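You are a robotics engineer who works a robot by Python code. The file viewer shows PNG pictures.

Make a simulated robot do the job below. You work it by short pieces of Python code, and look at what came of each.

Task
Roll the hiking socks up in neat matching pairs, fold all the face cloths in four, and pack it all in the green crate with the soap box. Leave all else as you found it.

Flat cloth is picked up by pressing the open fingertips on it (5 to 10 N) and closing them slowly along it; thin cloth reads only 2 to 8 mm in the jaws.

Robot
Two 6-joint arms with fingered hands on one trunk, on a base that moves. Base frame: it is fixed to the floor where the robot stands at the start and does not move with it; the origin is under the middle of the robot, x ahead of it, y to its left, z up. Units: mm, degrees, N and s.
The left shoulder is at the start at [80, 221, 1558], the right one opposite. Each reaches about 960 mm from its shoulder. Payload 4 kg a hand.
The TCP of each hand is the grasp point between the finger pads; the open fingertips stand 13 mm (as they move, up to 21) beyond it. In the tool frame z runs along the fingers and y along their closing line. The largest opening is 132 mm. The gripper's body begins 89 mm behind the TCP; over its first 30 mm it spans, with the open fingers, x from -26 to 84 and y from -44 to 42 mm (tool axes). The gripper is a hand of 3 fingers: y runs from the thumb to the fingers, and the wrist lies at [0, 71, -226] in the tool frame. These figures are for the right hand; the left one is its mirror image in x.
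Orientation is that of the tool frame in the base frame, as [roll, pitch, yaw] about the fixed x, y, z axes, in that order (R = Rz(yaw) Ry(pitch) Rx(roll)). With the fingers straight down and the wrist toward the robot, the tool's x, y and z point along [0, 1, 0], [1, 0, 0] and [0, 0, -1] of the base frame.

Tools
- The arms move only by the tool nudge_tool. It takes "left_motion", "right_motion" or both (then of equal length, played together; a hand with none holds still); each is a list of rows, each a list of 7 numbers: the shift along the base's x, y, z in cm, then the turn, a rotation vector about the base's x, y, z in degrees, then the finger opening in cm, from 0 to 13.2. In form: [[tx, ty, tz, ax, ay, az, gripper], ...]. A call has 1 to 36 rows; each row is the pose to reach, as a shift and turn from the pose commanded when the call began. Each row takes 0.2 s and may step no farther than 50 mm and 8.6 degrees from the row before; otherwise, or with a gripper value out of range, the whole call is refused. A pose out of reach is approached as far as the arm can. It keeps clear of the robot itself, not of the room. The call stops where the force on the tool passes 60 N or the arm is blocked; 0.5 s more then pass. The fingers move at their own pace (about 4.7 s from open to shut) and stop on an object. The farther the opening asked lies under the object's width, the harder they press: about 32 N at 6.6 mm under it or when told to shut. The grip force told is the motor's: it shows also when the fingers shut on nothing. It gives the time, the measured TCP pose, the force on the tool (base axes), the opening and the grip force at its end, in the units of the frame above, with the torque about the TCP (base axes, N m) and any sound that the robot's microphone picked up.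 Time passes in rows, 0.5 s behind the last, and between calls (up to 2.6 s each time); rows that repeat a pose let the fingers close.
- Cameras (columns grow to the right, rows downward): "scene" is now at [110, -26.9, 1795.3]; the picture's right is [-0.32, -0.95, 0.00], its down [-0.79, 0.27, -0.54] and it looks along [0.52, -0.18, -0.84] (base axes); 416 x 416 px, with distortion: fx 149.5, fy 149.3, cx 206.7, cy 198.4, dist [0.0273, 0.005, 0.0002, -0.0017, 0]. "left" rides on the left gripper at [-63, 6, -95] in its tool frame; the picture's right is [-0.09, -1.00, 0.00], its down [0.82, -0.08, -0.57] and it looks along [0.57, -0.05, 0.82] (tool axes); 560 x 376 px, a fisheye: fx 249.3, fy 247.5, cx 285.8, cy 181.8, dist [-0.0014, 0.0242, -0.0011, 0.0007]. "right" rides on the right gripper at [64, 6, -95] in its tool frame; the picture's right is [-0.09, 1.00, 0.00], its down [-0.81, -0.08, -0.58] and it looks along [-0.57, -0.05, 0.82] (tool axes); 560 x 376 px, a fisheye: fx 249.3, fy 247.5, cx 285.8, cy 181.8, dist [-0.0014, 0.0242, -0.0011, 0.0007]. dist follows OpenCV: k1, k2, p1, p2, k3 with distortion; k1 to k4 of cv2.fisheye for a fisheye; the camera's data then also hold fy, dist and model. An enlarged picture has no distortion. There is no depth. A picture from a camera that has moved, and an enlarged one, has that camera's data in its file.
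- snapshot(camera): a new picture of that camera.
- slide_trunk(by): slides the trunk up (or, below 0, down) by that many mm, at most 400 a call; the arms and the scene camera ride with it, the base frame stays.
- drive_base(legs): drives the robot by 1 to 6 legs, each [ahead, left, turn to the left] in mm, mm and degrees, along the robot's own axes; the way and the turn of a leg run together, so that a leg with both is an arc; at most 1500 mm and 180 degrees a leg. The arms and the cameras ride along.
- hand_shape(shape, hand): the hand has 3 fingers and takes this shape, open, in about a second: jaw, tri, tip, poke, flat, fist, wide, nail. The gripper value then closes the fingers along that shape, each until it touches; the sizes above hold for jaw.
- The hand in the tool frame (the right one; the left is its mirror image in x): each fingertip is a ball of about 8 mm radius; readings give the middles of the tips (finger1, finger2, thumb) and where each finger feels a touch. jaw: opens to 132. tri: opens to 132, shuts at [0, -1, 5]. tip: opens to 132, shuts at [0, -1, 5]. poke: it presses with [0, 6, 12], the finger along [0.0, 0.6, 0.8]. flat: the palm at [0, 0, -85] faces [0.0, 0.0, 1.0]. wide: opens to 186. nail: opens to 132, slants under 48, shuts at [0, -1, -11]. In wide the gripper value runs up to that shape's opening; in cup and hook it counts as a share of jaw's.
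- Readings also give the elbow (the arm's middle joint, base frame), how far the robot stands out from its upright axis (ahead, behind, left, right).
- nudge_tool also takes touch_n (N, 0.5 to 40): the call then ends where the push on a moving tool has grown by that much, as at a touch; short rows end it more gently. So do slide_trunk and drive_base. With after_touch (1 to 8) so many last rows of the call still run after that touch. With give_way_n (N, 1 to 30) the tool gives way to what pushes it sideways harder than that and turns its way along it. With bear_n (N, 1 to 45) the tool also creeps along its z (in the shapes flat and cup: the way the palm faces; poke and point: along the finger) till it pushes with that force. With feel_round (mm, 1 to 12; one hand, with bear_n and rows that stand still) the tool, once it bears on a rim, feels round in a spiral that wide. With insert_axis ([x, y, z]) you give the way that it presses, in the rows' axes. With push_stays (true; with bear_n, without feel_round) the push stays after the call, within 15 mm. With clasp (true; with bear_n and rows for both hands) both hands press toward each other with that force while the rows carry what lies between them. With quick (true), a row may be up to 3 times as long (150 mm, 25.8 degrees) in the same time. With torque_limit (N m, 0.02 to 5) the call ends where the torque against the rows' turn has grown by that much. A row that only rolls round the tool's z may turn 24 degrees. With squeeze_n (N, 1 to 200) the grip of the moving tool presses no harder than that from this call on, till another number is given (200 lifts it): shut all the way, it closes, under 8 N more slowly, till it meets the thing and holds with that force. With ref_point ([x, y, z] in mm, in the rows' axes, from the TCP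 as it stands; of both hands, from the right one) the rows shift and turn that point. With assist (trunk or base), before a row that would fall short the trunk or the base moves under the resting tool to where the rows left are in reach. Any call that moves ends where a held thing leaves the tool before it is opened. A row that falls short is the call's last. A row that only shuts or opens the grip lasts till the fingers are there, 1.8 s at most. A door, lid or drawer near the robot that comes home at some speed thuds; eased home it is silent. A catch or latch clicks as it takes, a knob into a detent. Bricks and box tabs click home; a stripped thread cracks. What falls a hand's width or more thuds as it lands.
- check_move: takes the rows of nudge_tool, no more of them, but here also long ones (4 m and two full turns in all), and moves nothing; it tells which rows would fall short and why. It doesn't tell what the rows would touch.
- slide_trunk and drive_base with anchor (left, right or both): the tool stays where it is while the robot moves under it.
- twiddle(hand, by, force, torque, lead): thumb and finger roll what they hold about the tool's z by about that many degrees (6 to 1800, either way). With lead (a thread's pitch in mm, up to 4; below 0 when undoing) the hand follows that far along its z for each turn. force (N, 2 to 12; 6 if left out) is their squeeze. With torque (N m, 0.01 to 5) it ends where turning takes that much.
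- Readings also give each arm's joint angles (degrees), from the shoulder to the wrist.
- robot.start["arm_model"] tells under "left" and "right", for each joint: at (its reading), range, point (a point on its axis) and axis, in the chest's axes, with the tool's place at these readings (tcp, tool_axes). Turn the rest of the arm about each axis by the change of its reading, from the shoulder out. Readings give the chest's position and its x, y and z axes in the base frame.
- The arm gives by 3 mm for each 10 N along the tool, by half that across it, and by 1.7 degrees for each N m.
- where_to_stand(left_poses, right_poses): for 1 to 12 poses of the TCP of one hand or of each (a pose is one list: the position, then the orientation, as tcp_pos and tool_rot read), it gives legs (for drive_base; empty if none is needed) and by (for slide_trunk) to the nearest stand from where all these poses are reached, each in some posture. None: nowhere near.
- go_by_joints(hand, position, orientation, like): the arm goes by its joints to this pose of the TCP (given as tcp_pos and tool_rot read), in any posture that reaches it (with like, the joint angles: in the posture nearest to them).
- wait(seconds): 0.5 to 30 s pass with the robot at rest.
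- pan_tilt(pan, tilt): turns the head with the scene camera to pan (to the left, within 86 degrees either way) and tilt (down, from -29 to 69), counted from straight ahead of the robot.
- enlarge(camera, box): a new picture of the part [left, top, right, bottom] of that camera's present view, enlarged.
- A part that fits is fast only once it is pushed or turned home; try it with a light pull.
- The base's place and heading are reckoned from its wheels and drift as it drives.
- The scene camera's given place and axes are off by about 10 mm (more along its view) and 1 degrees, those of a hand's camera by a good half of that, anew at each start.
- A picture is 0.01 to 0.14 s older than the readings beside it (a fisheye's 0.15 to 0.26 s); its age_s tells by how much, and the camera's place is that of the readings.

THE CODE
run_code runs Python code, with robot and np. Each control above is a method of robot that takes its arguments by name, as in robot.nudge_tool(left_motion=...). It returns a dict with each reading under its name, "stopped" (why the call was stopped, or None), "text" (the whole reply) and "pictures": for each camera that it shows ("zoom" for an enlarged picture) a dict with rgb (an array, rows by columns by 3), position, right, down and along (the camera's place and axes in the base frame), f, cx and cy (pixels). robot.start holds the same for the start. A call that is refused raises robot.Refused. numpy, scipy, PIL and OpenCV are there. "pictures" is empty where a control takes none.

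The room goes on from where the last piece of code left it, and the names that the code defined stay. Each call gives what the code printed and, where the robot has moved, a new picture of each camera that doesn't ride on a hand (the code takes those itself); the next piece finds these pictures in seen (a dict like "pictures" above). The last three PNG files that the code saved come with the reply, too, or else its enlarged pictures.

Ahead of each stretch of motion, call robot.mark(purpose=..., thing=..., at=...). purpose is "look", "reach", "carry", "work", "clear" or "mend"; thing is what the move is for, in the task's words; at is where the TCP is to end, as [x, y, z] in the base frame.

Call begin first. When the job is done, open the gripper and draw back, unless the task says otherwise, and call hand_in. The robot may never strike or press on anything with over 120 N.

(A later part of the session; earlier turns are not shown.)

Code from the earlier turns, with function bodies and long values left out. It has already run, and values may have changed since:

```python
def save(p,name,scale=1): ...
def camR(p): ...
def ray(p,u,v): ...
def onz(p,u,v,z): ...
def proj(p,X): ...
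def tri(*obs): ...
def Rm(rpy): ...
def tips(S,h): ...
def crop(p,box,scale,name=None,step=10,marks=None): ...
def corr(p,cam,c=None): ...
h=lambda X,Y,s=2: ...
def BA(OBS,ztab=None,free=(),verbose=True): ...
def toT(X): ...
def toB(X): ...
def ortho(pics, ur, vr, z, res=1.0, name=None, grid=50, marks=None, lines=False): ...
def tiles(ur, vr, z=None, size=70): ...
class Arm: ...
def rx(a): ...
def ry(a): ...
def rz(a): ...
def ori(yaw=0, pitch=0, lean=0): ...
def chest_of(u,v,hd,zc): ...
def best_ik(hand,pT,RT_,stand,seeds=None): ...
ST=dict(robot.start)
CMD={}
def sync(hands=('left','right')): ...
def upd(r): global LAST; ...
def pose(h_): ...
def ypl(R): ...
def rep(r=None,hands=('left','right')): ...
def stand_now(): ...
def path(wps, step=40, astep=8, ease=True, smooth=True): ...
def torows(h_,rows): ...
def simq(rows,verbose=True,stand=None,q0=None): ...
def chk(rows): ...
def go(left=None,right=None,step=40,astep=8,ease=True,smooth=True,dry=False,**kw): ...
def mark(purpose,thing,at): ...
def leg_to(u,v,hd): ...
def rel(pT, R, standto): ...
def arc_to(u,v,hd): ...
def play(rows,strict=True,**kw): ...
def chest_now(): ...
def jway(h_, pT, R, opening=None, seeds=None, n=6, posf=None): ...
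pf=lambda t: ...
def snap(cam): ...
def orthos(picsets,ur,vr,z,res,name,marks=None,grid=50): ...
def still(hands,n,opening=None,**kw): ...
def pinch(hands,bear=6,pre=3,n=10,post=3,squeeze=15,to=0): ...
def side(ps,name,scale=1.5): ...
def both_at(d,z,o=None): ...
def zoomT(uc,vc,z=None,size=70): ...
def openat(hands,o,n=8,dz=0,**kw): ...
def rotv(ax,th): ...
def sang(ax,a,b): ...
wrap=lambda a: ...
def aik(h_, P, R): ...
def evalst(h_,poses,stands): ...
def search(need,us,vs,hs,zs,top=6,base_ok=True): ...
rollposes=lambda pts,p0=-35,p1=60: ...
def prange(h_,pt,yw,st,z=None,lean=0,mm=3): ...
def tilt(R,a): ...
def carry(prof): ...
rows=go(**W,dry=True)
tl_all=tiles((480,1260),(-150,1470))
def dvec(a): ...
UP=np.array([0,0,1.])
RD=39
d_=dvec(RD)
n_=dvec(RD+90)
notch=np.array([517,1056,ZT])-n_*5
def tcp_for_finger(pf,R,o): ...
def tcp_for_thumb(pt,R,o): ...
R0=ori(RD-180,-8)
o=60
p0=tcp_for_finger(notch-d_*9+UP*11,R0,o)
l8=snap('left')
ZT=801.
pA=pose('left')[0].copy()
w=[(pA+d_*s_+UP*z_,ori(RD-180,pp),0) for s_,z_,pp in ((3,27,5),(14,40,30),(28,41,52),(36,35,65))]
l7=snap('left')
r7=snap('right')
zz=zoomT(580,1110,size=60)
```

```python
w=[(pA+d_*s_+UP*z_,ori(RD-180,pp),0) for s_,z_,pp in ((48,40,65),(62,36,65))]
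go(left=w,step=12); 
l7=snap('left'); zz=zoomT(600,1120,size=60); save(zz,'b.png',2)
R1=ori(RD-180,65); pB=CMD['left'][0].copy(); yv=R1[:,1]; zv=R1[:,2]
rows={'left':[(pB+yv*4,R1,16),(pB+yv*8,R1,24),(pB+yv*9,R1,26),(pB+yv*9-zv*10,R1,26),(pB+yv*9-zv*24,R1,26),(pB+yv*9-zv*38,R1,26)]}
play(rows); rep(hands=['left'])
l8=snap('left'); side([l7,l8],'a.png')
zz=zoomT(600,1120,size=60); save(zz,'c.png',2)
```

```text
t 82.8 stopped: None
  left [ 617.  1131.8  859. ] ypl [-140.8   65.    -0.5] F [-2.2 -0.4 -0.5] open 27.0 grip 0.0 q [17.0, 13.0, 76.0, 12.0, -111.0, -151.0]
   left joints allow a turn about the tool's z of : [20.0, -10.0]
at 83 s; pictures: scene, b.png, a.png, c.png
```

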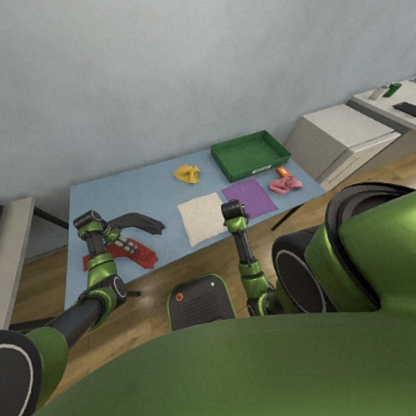

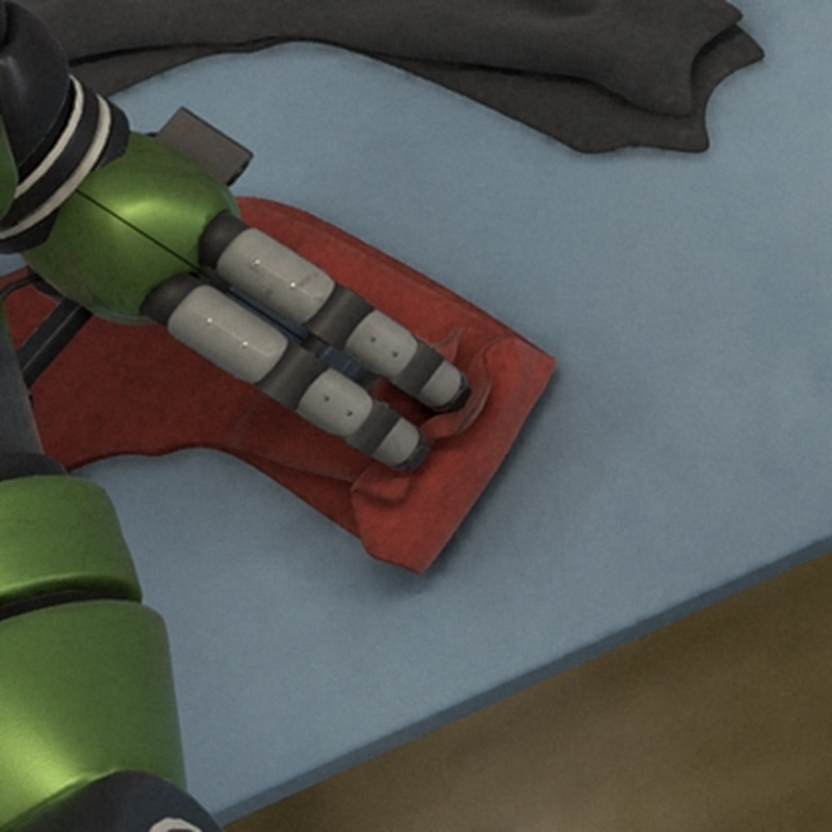

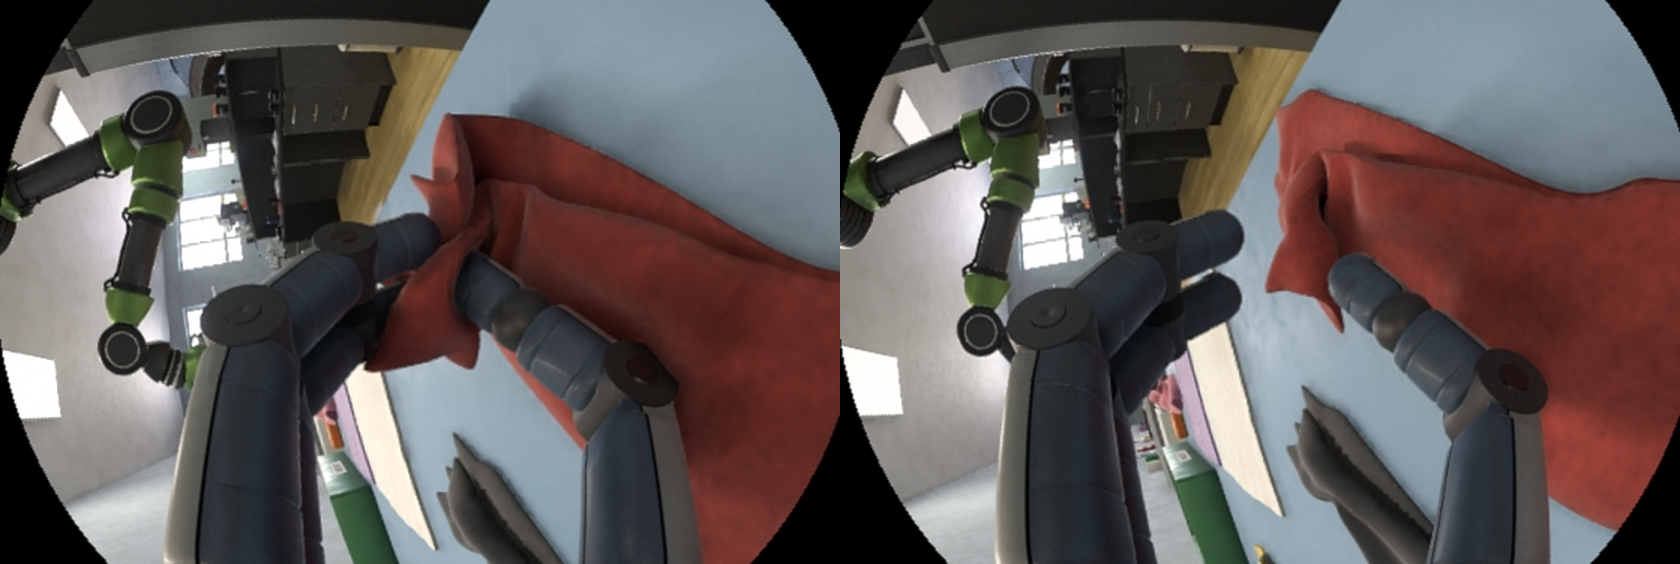

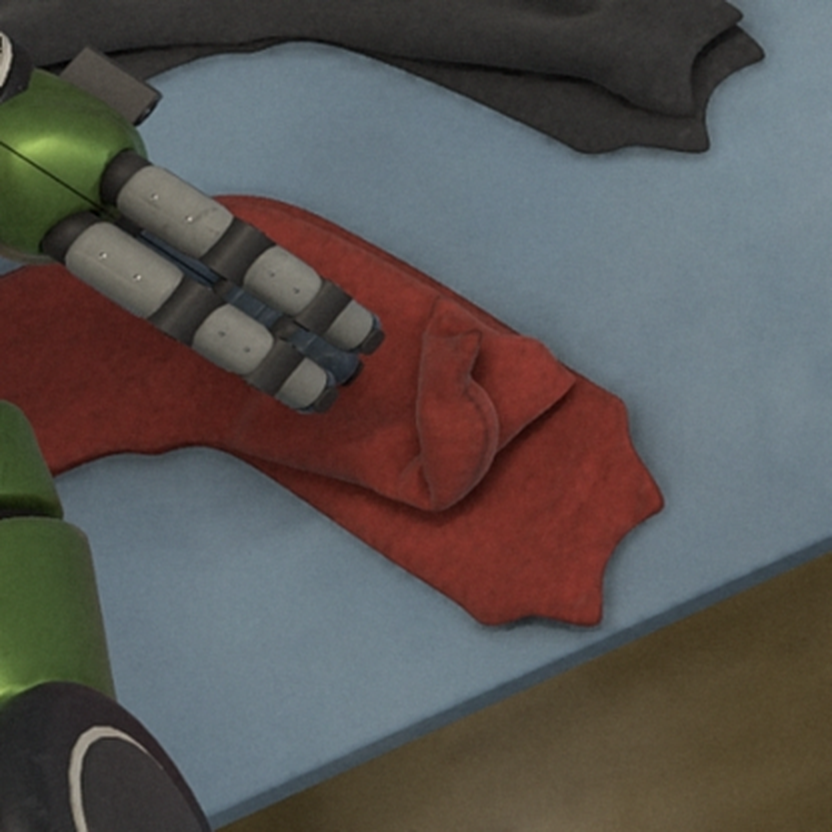

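```python
def orthoZ(zs,ur,vr,z,res,name,marks=None): orthos([[corr(z_,'scene')] for z_ in zs],ur,vr,z,res,name,marks,grid=25)
orthoZ([zz],(470,750),(990,1280),ZT+5,0.4,'a.png',marks=[notch])
```

```text
at 83 s; pictures: a.png
```

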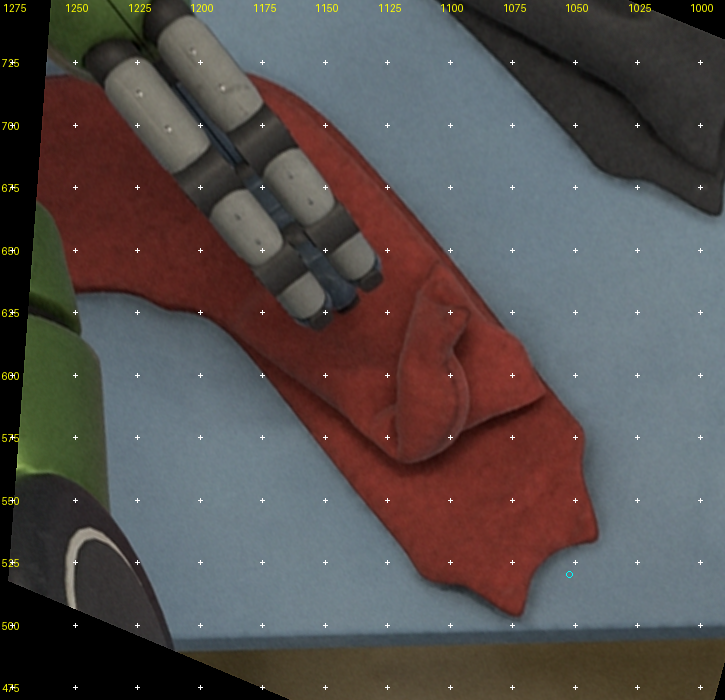

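```python
notch=np.array([526,1063,ZT])
R0=ori(RD-180,-4); o=38
p0=tcp_for_finger(notch-d_*9+UP*9,R0,o); print(p0)
mark('mend','red hiking socks',p0)
go(left=[(notch+d_*70+UP*75,ori(RD-180,35),o),(p0+UP*25,ori(RD-180,2),o),(p0,R0,o)],step=25); rep(hands=['left'])
pinch(['left'],bear=4,pre=1,n=6,post=1,squeeze=8); rep(hands=['left'])
l7=snap('left')
CMD['left'][2]=0
mark('work','red hiking socks',notch+d_*122+UP*30)
w=[(notch+d_*s_+UP*z_,ori(RD-180,pp),0) for s_,z_,pp in ((24,32,2),(48,55,15),(85,60,28),(112,48,36),(124,34,38))]
go(left=w,step=18,astep=8); rep(hands=['left'])
l8=snap('left'); side([l7,l8],'a.png')
zz=zoomT(600,1120,size=60); save(zz,'b.png',2)
```

```text
[ 539.7 1074.1  816.4]
t 85.5 stopped: None
  left [ 539.  1074.3  816.3] ypl [-141.1   -3.9    0. ] F [-0.5 -1.2  4. ] open 38.7 grip 0.0 q [-30.0, -26.0, 117.0, -43.0, -80.0, -103.0]
   left_touch : [None, [12.1, 24.7, 15.4], None]
   left joints allow a turn about the tool's z of : [50.0, -50.0]
t 89.4 stopped: None
  left [ 539.1 1074.4  812.7] ypl [-141.1   -3.9    0. ] F [ 0.1 -1.7  3.1] open 7.8 grip 7.3 q [-30.0, -26.0, 117.0, -43.0, -79.0, -102.0]
   left_mean force : [-0.7, -0.95, 2.8]
   left_touch : [None, [12.0, 5.2, 11.9], None]
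   right_mean force : [0.21, 0.69, -0.58]
   left joints allow a turn about the tool's z of : [50.0, -50.0]
t 91.8 stopped: None
  left [ 622.8 1141.3  833.8] ypl [-140.8   38.1   -0.3] F [-1.7 -0.5  0.9] open 4.8 grip 7.7 q [12.0, 2.0, 96.0, -1.0, -96.0, -149.0]
   left joints allow a turn about the tool's z of : [20.0, -40.0]
at 92 s; pictures: scene, a.png, b.png
```

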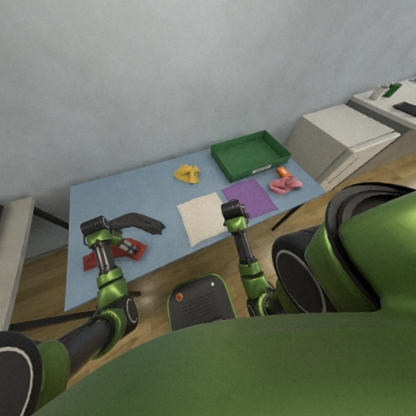

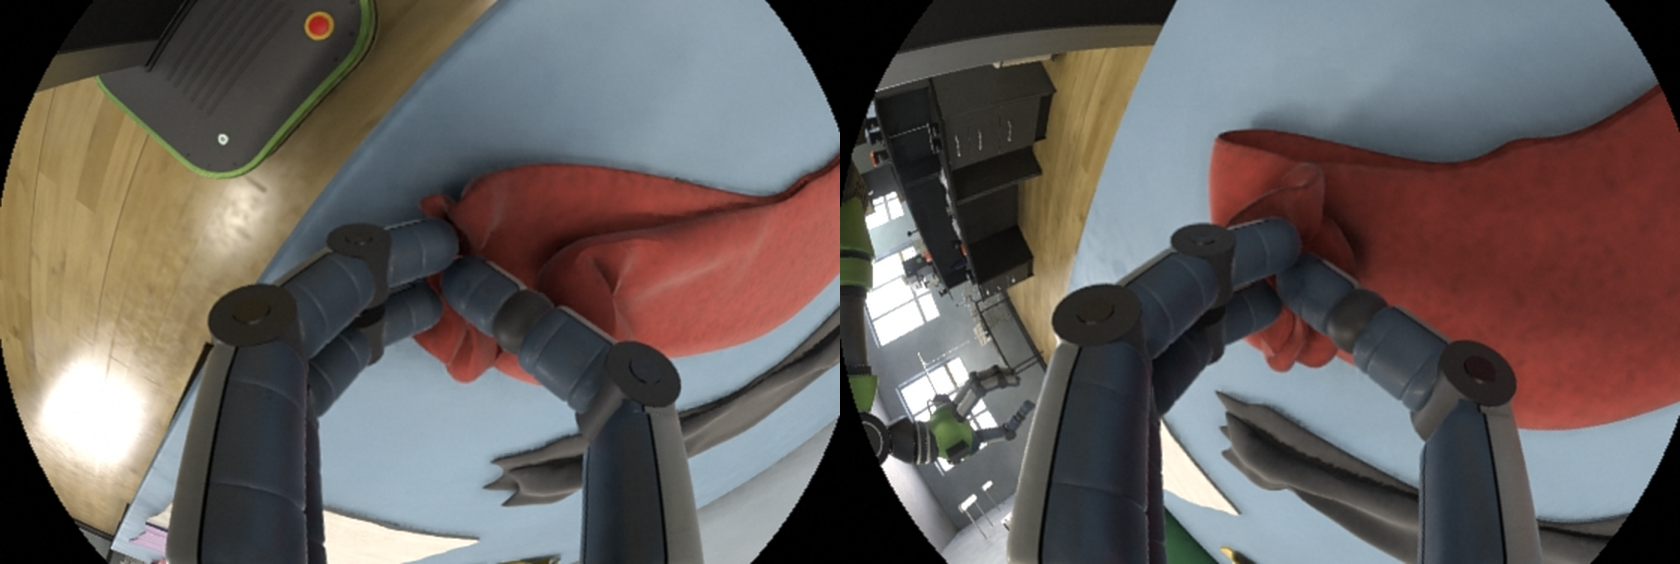

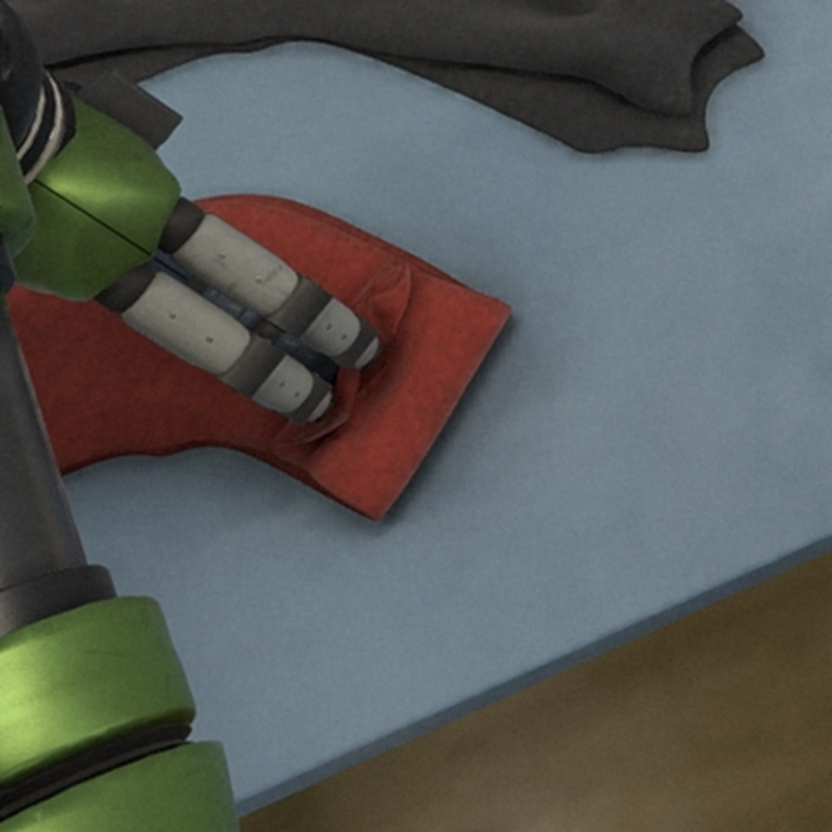

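```python
R1=CMD['left'][1]; pB=CMD['left'][0].copy(); yv=R1[:,1]; zv=R1[:,2]
rows={'left':[(pB+yv*3,R1,14),(pB+yv*6,R1,22),(pB+yv*7-zv*4,R1,28),(pB+yv*7-zv*16,R1,34),(pB+yv*7-zv*32,R1,40),(pB+yv*7-zv*44,R1,46)]}
play(rows); rep(hands=['left'])
l8=snap('left'); side([l8],'a.png')
zz=zoomT(620,1140,size=60); save(zz,'b.png',2)
orthoZ([zz],(500,780),(1020,1310),ZT+12,0.4,'c.png',marks=[notch])
```

```text
t 93.7 stopped: None
  left [ 639.3 1154.8  872.2] ypl [-140.9   38.    -0.3] F [-1.5 -0.6 -0.3] open 46.2 grip 0.0 q [14.0, 5.0, 99.0, -1.0, -102.0, -150.0]
   left joints allow a turn about the tool's z of : [20.0, -30.0]
at 95 s; pictures: scene, a.png, b.png, c.png
```

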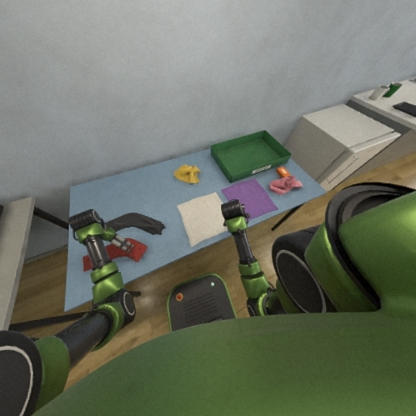

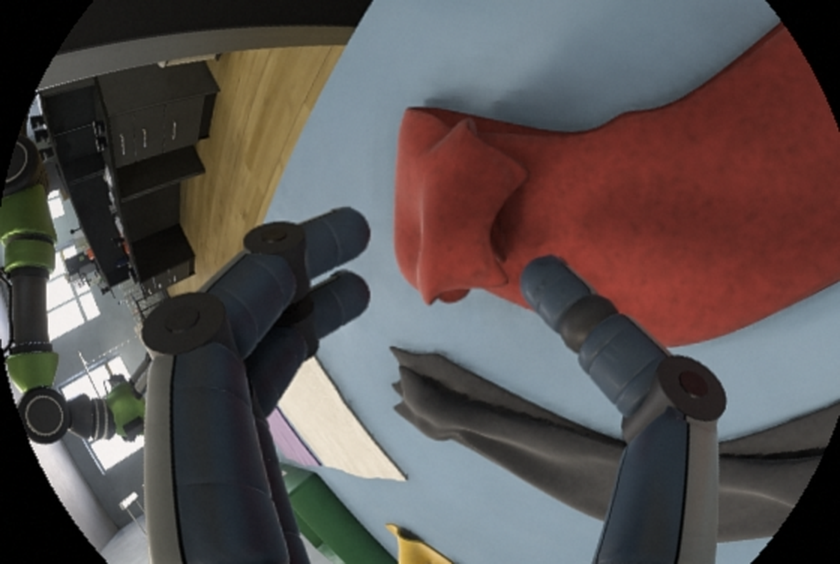

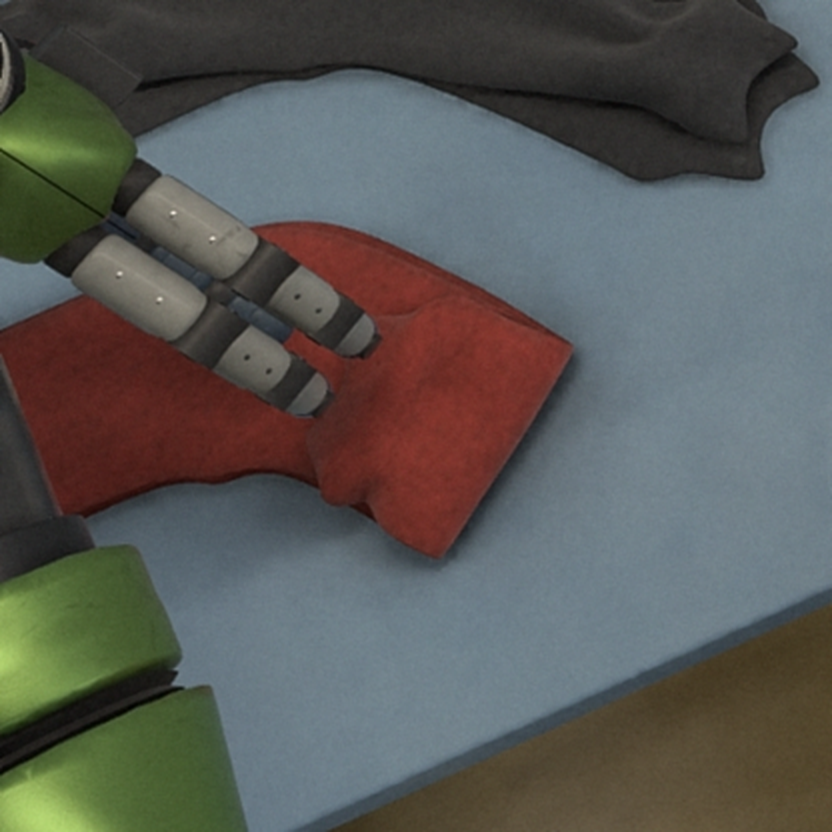

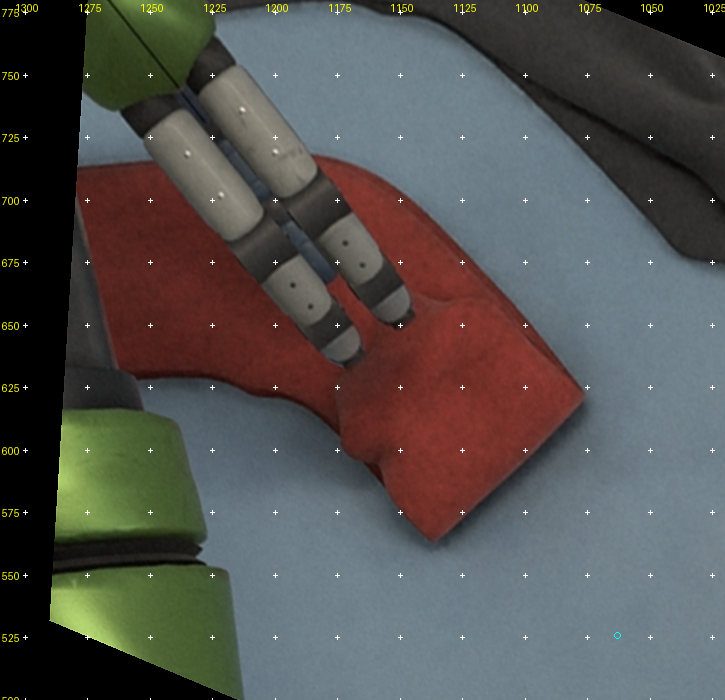

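```python
fold=np.array([592,1106,ZT]); RD=42; d_=dvec(RD); n_=dvec(RD+90)
R0=ori(RD-180,-14); o=46
p0=tcp_for_finger(fold-d_*13+UP*9,R0,o); print(p0)
mark('work','red hiking socks',p0)
go(left=[(p0+UP*42+d_*10,ori(RD-180,8),o),(p0+UP*14-d_*2,R0,o),(p0,R0,o)],step=22); rep(hands=['left'])
l7=snap('left')
pinch(['left'],bear=3,pre=1,n=6,post=1,squeeze=8); rep(hands=['left'])
l8=snap('left'); side([l7,l8],'a.png')
```

```text
[ 603.9 1116.7  821.9]
t 96.9 stopped: None
  left [ 604.6 1116.4  821.5] ypl [-138.2  -14.2   -0.1] F [-0.2 -0.4  3. ] open 46.2 grip 0.0 q [-22.0, -21.0, 112.0, -52.0, -73.0, -104.0]
   left_touch : [[-11.0, 31.1, 14.0], [11.6, 31.0, 14.6], None]
   left joints allow a turn about the tool's z of : [50.0, -60.0]
t 101.5 stopped: None
  left [ 604.9 1117.2  818. ] ypl [-138.2  -14.1   -0.2] F [ 0.9 -0.1  3.3] open 18.6 grip 7.7 q [-22.0, -21.0, 112.0, -52.0, -73.0, -103.0]
   left_mean force : [0.44, -0.58, 2.16]
   right_mean force : [0.17, 0.79, -0.55]
   left joints allow a turn about the tool's z of : [50.0, -70.0]
at 102 s; pictures: scene, a.png
```

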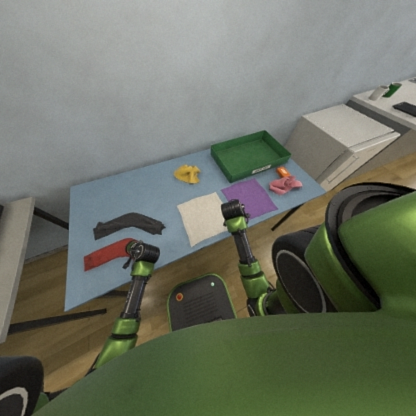

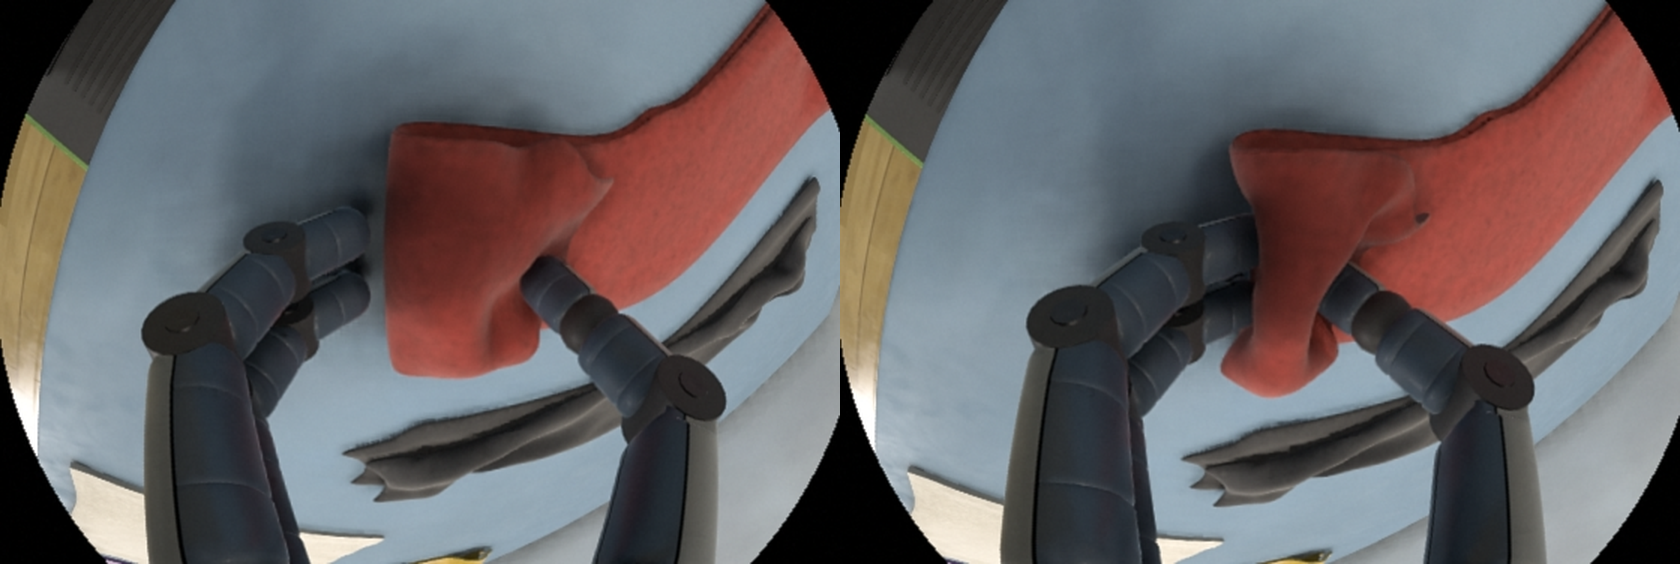

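```python
CMD['left'][2]=0
pA=pose('left')[0].copy(); pA[2]=ZT
w=[(pA+dvec(a_)*s_+UP*z_,ori(y_-180,pp),0) for s_,z_,pp,a_,y_ in ((3,30,-3,42,42),(18,46,20,44,46),(42,48,42,47,52),(62,39,55,49,57))]
go(left=w,step=18,astep=8); rep(hands=['left'])
l7=snap('left'); zz=zoomT(640,1160,size=60); save(zz,'b.png',2)
def release(h_='left',o1=12,back=42,extra=18):
    R1=CMD[h_][1]; pB=CMD[h_][0].copy(); yv=R1[:,1]; zv=R1[:,2]; o0=ST[h_+'_opening']
    sh=yv*o1/2*abs(yv[2])
    rows={h_:[(pB+sh*.5,R1,o0+o1*.6),(pB+sh,R1,o0+o1),(pB+sh-zv*back*.12,R1,o0+o1+3),(pB+sh-zv*back*.38,R1,o0+o1+extra*.5),(pB+sh-zv*back*.72,R1,o0+o1+extra*.8),(pB+sh-zv*back,R1,o0+o1+extra)]}
    play(rows)
side([l7],'a.png')
```

```text
t 106.4 stopped: None
  left [ 645.6 1163.9  839.1] ypl [-122.3   55.4   -0.4] F [-2.1 -0.4 -0.4] open 10.8 grip 8.1 q [23.0, 11.0, 80.0, 10.0, -103.0, -140.0]
   left joints allow a turn about the tool's z of : [30.0, -30.0]
at 106 s; pictures: scene, b.png, a.png
```

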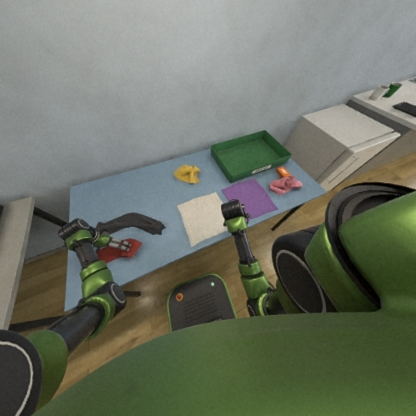

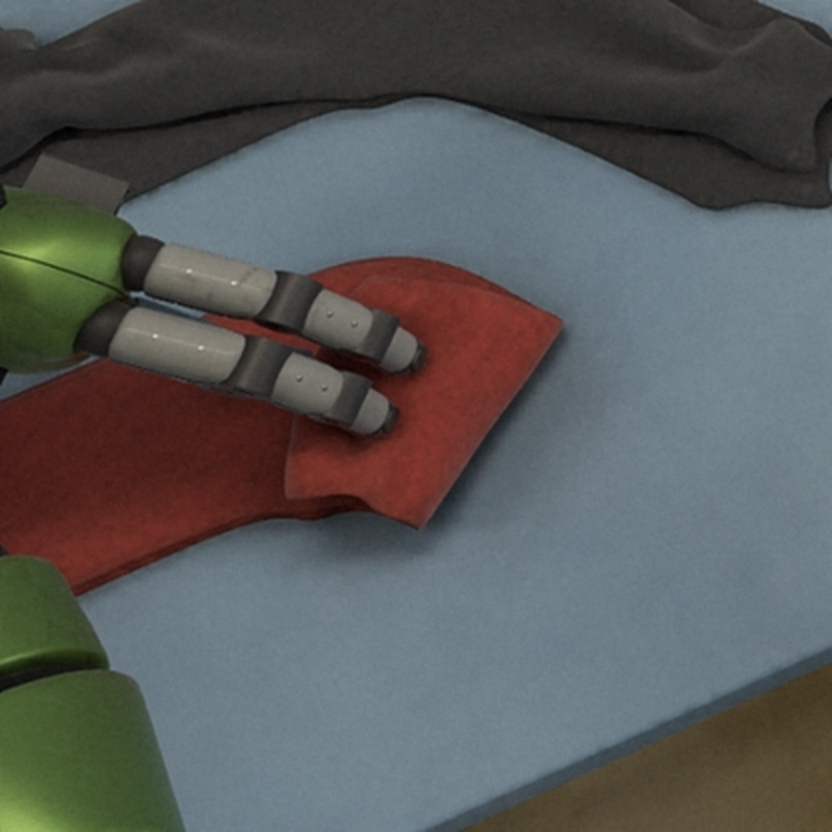

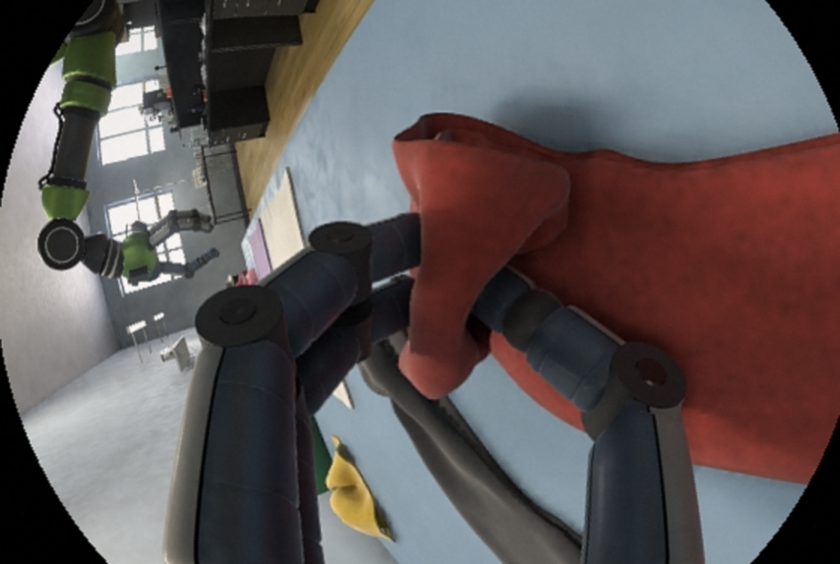

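```python
release(); rep(hands=['left'])
def look_roll(uc,vc,z=None,R=140):
    l8=snap('left'); side([l8],'a.png')
    zz=zoomT(uc,vc,size=60)
    orthoZ([zz],(uc-R,uc+R),(vc-R,vc+R),ZT+20 if z is None else z,0.4,'c.png'); return l8,zz
l8,zz=look_roll(660,1200)
```

```text
t 108.2 stopped: None
  left [ 662.5 1190.5  866.7] ypl [-122.3   55.3   -0.5] F [-1.6 -0.5 -0.3] open 39.9 grip 0.0 q [26.0, 14.0, 80.0, 9.0, -107.0, -142.0]
   left joints allow a turn about the tool's z of : [30.0, -20.0]
at 108 s; pictures: scene, a.png, c.png
```

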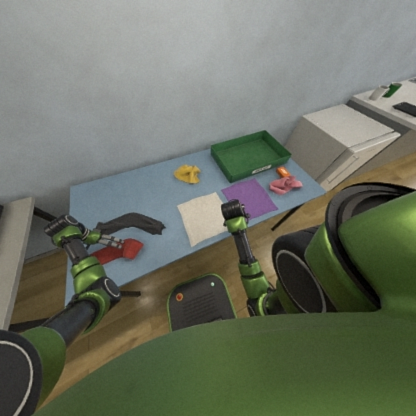

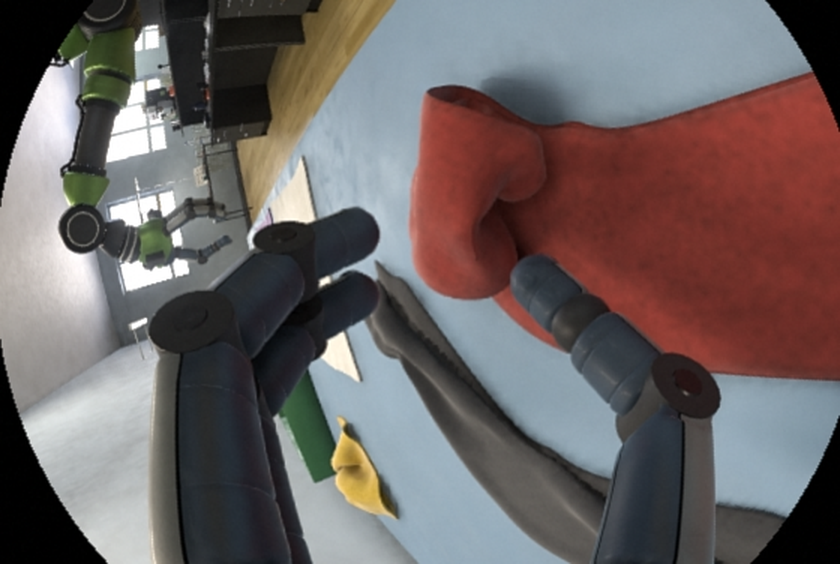

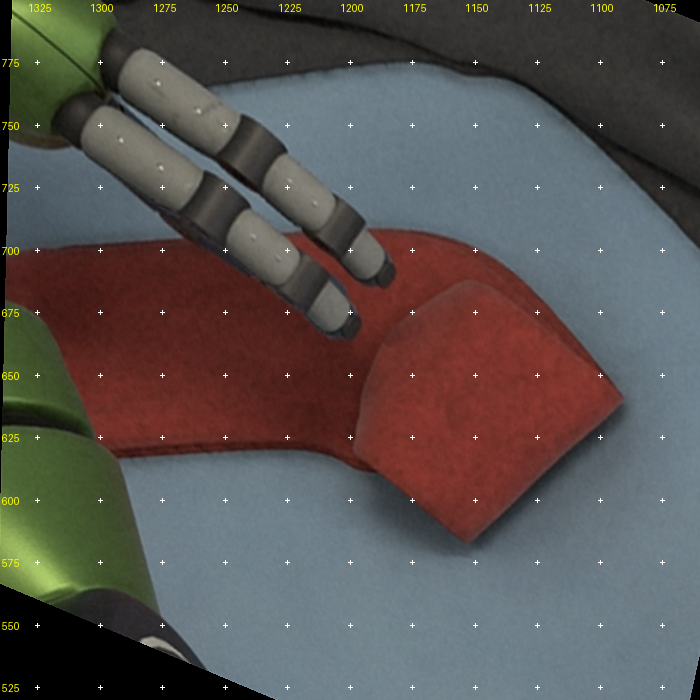

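```python
def grab(rear,rd,o,p=-15,back=13,squeeze=6,to=0,n=7):
    d=dvec(rd); R0=ori(rd-180,p)
    p0=tcp_for_finger(np.r_[rear[:2],ZT]-d*back+UP*9,R0,o)
    mark('work',THING,p0)
    go(left=[(p0+UP*48+d*8,ori(rd-180,p+18),o),(p0+UP*16-d*3,R0,o),(p0,R0,o)],step=22); rep(hands=['left'])
    la=snap('left')
    pinch(['left'],bear=2.5,pre=0,n=n,post=1,squeeze=squeeze,to=to); rep(hands=['left'])
    lb=snap('left'); side([la,lb],'a.png'); CMD['left'][2]=to
THING='red hiking socks'
grab([611,1122],49,64,p=-16)
```

```text
t 111.0 stopped: None
  left [ 626.6 1140.2  825.1] ypl [-131.   -15.9    0.2] F [ 1.5 -0.7  1.8] open 63.9 grip 0.0 q [-17.0, -18.0, 110.0, -54.0, -75.0, -102.0]
   left_touch : [[-14.0, 39.8, 14.9], [10.5, 40.2, 15.9], None]
   left joints allow a turn about the tool's z of : [50.0, -60.0]
t 117.6 stopped: None
  left [ 627.9 1141.8  817.1] ypl [-131.   -15.9    0.2] F [ 0.4 -0.3  2.2] open 17.1 grip 6.5 q [-17.0, -18.0, 108.0, -54.0, -74.0, -101.0]
   left_mean force : [0.23, -0.86, 1.12]
   right_mean force : [0.12, 0.83, -0.47]
   left joints allow a turn about the tool's z of : [50.0, -60.0]
at 118 s; pictures: scene, a.png
```

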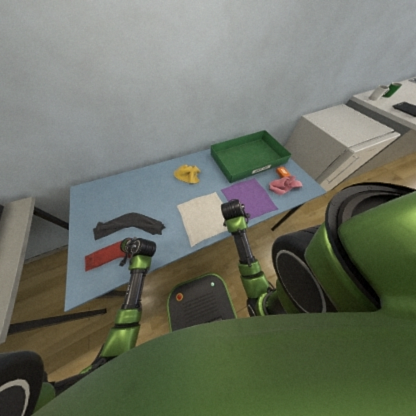

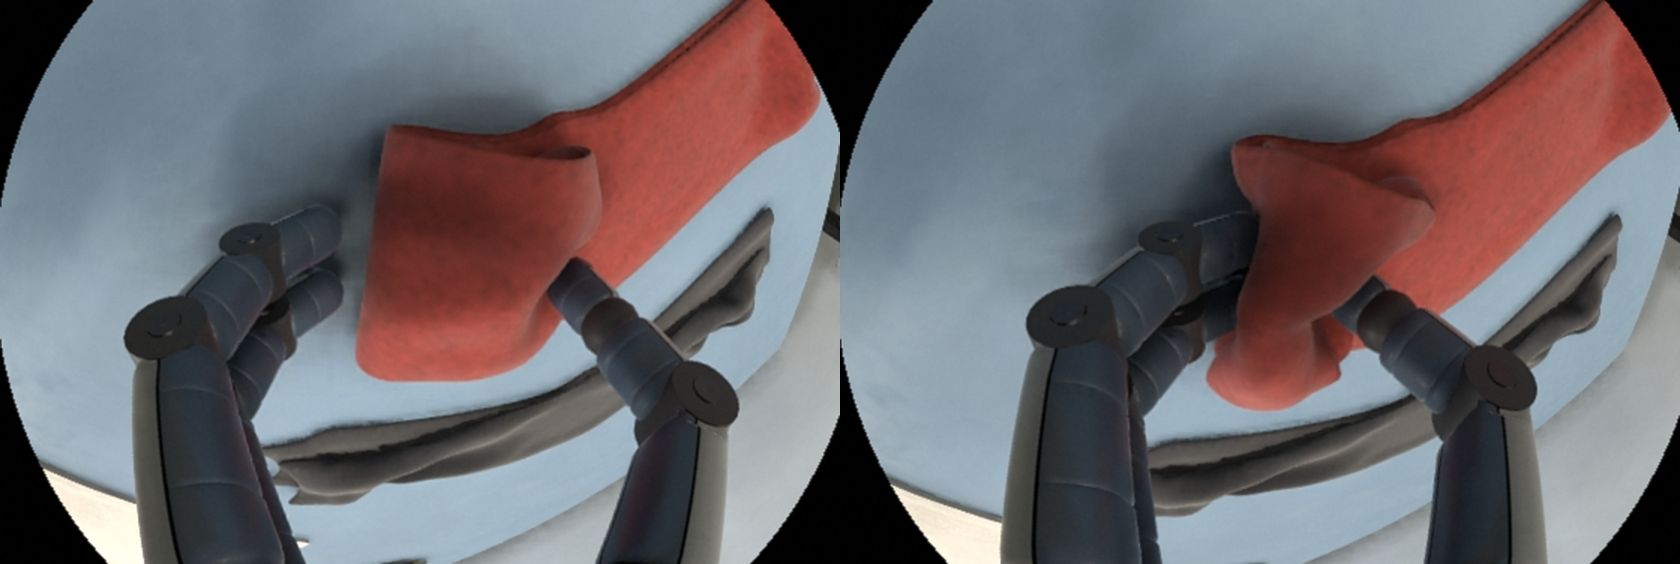

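```python
zz=zoomT(650,1240,size=70)
orthos([[corr(zz,'scene')],[corr(snap('left'),'left')]],(520,800),(1060,1400),ZT+8,0.5,'c.png',marks=[pose('left')[0]],grid=25)
```

```text
at 118 s; pictures: c.png
```

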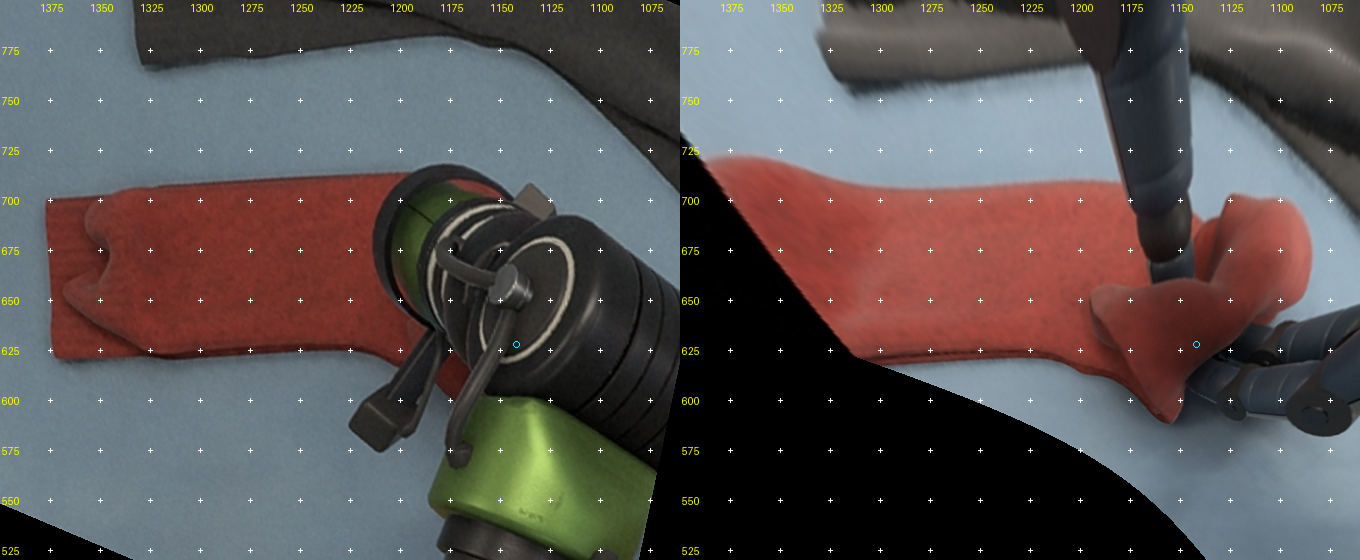

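```python
def flip(pts):
    go(left=[([u,v,ZT+z_],ori(y_-180,pp),CMD['left'][2]) for u,v,z_,pp,y_ in pts],step=18,astep=8); rep(hands=['left'])
flip([(631,1145,31,-3,50),(644,1158,50,20,62),(659,1180,52,42,78),(666,1202,43,57,87)])
l7=snap('left'); zz=zoomT(660,1220,size=60); save(zz,'b.png',2); side([l7],'a.png')
```

```text
t 120.7 stopped: None
  left [ 665.8 1202.9  843. ] ypl [-92.3  57.   -0.6] F [-1.5 -0.2 -0.4] open 14.1 grip 6.2 q [34.0, 8.0, 84.0, 14.0, -101.0, -120.0]
   left joints allow a turn about the tool's z of : [50.0, -30.0]
at 121 s; pictures: scene, b.png, a.png
```

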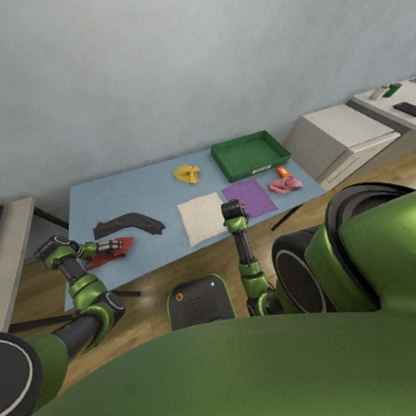

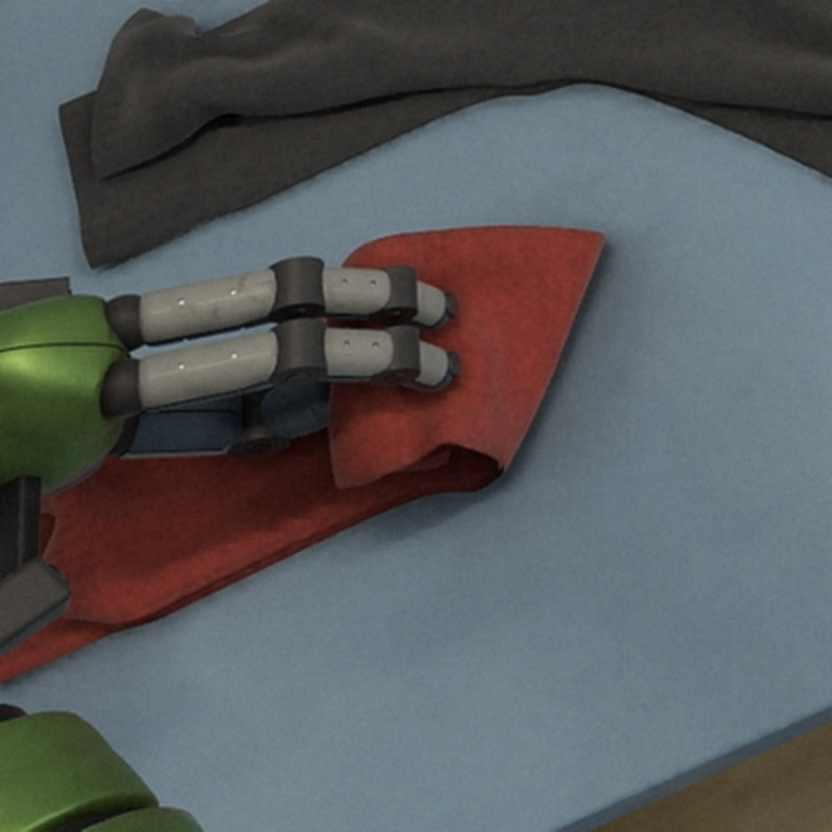

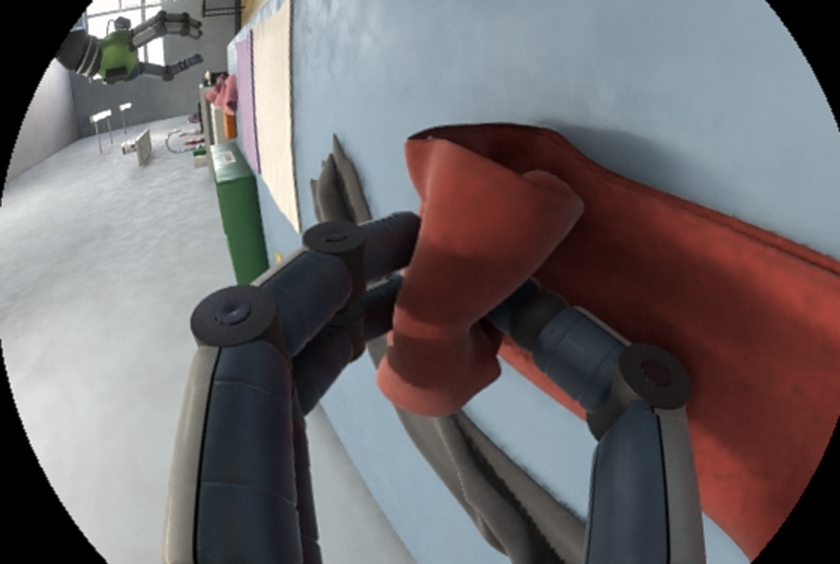

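```python
zz=zoomT(650,1260,size=75)
ortho([corr(zz,'scene')],(540,800),(1080,1420),ZT+6,0.5,'a.png',grid=25,marks=[pose('left')[0]])
ortho([corr(zz,'scene')],(540,800),(1080,1420),ZT+38,0.5,'b.png',grid=25,marks=[pose('left')[0]]);
```

```text
at 121 s; pictures: a.png, b.png
```

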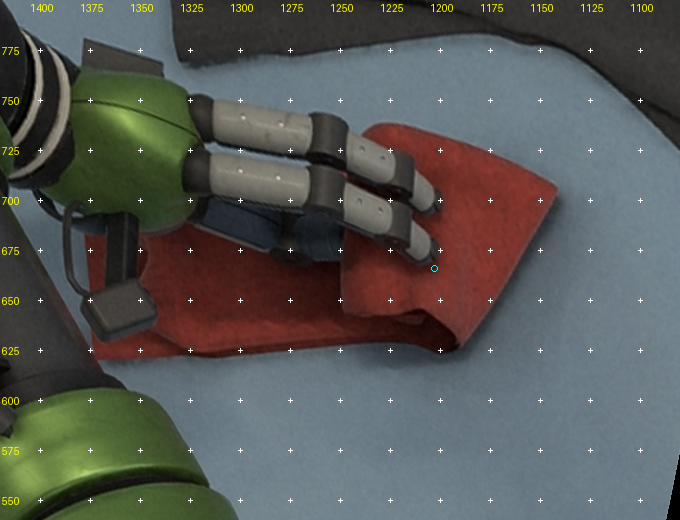

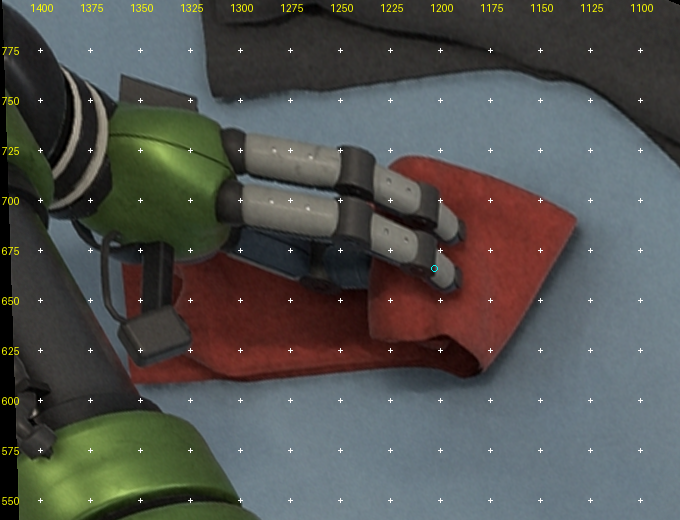

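```python
go(left=[([660,1201,ZT+41],ori(90-180,57),0)],step=10)
release(); rep(hands=['left'])
l8,zz=look_roll(660,1250,z=ZT+25)
```

```text
t 123.6 stopped: None
  left [ 660.  1234.7  867.2] ypl [-89.8  57.   -0.6] F [-2.3 -0.9 -0.3] open 44.4 grip 0.0 q [38.0, 8.0, 87.0, 14.0, -105.0, -121.0]
   left joints allow a turn about the tool's z of : [50.0, -20.0]
at 124 s; pictures: scene, a.png, c.png
```

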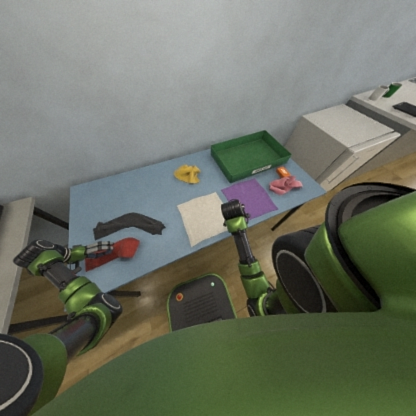

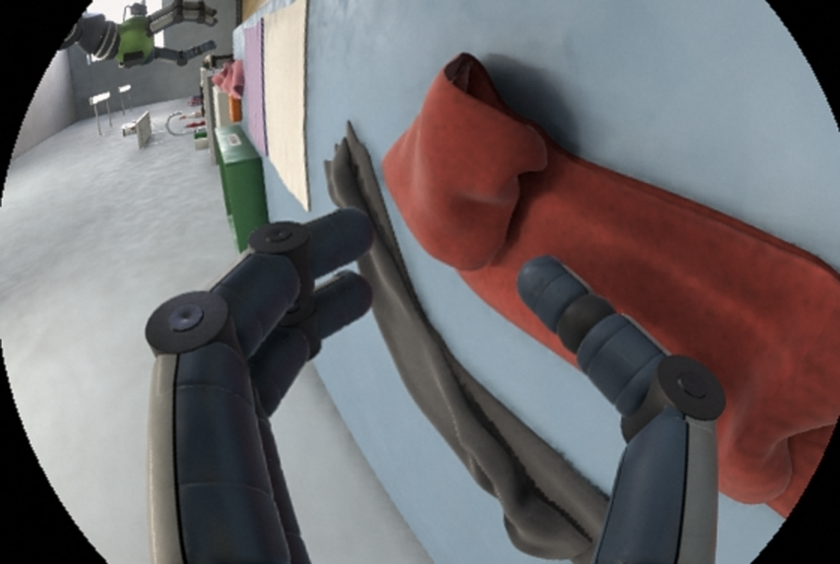

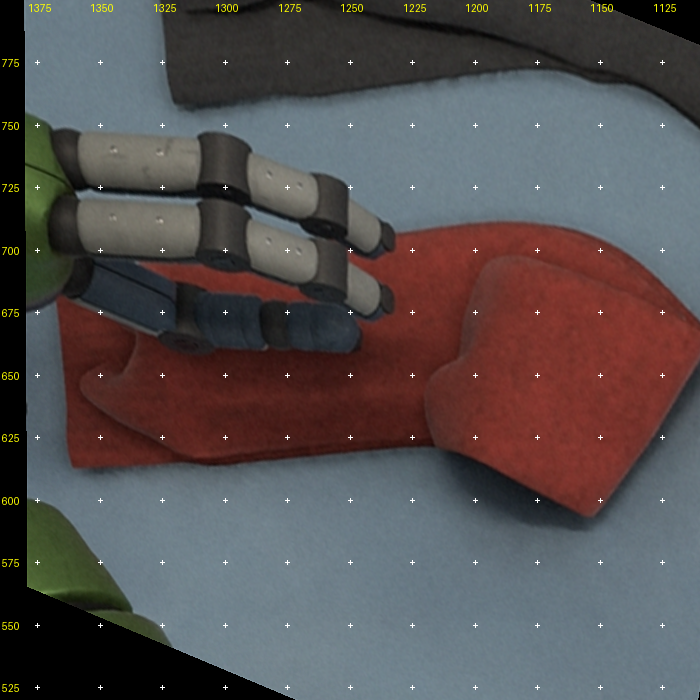

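```python
grab([633,1133],67,78,p=-16,n=8)
zz=zoomT(650,1240,size=70)
orthos([[corr(zz,'scene')],[corr(snap('left'),'left')]],(520,800),(1060,1400),ZT+8,0.5,'c.png',marks=[pose('left')[0]],grid=25)
```

```text
t 126.8 stopped: None
  left [ 645.3 1161.7  827. ] ypl [-112.6  -16.     0.1] F [-0.  -0.6  3.2] open 76.8 grip 0.1 q [-14.0, -10.0, 103.0, -56.0, -88.0, -95.0]
   left_touch : [[-12.0, 48.5, 14.0], [11.3, 49.4, 14.1], None]
   left joints allow a turn about the tool's z of : [60.0, -40.0]
t 137.2 stopped: None
  left [ 646.3 1164.4  816.7] ypl [-112.6  -16.     0.1] F [ 1.  -0.4  1.9] open 20.1 grip 5.6 q [-13.0, -10.0, 102.0, -56.0, -87.0, -94.0]
   left_mean force : [0.52, -0.47, 1.41]
   right_mean force : [0.15, 0.92, -0.56]
   left joints allow a turn about the tool's z of : [60.0, -50.0]
at 138 s; pictures: scene, a.png, c.png
```

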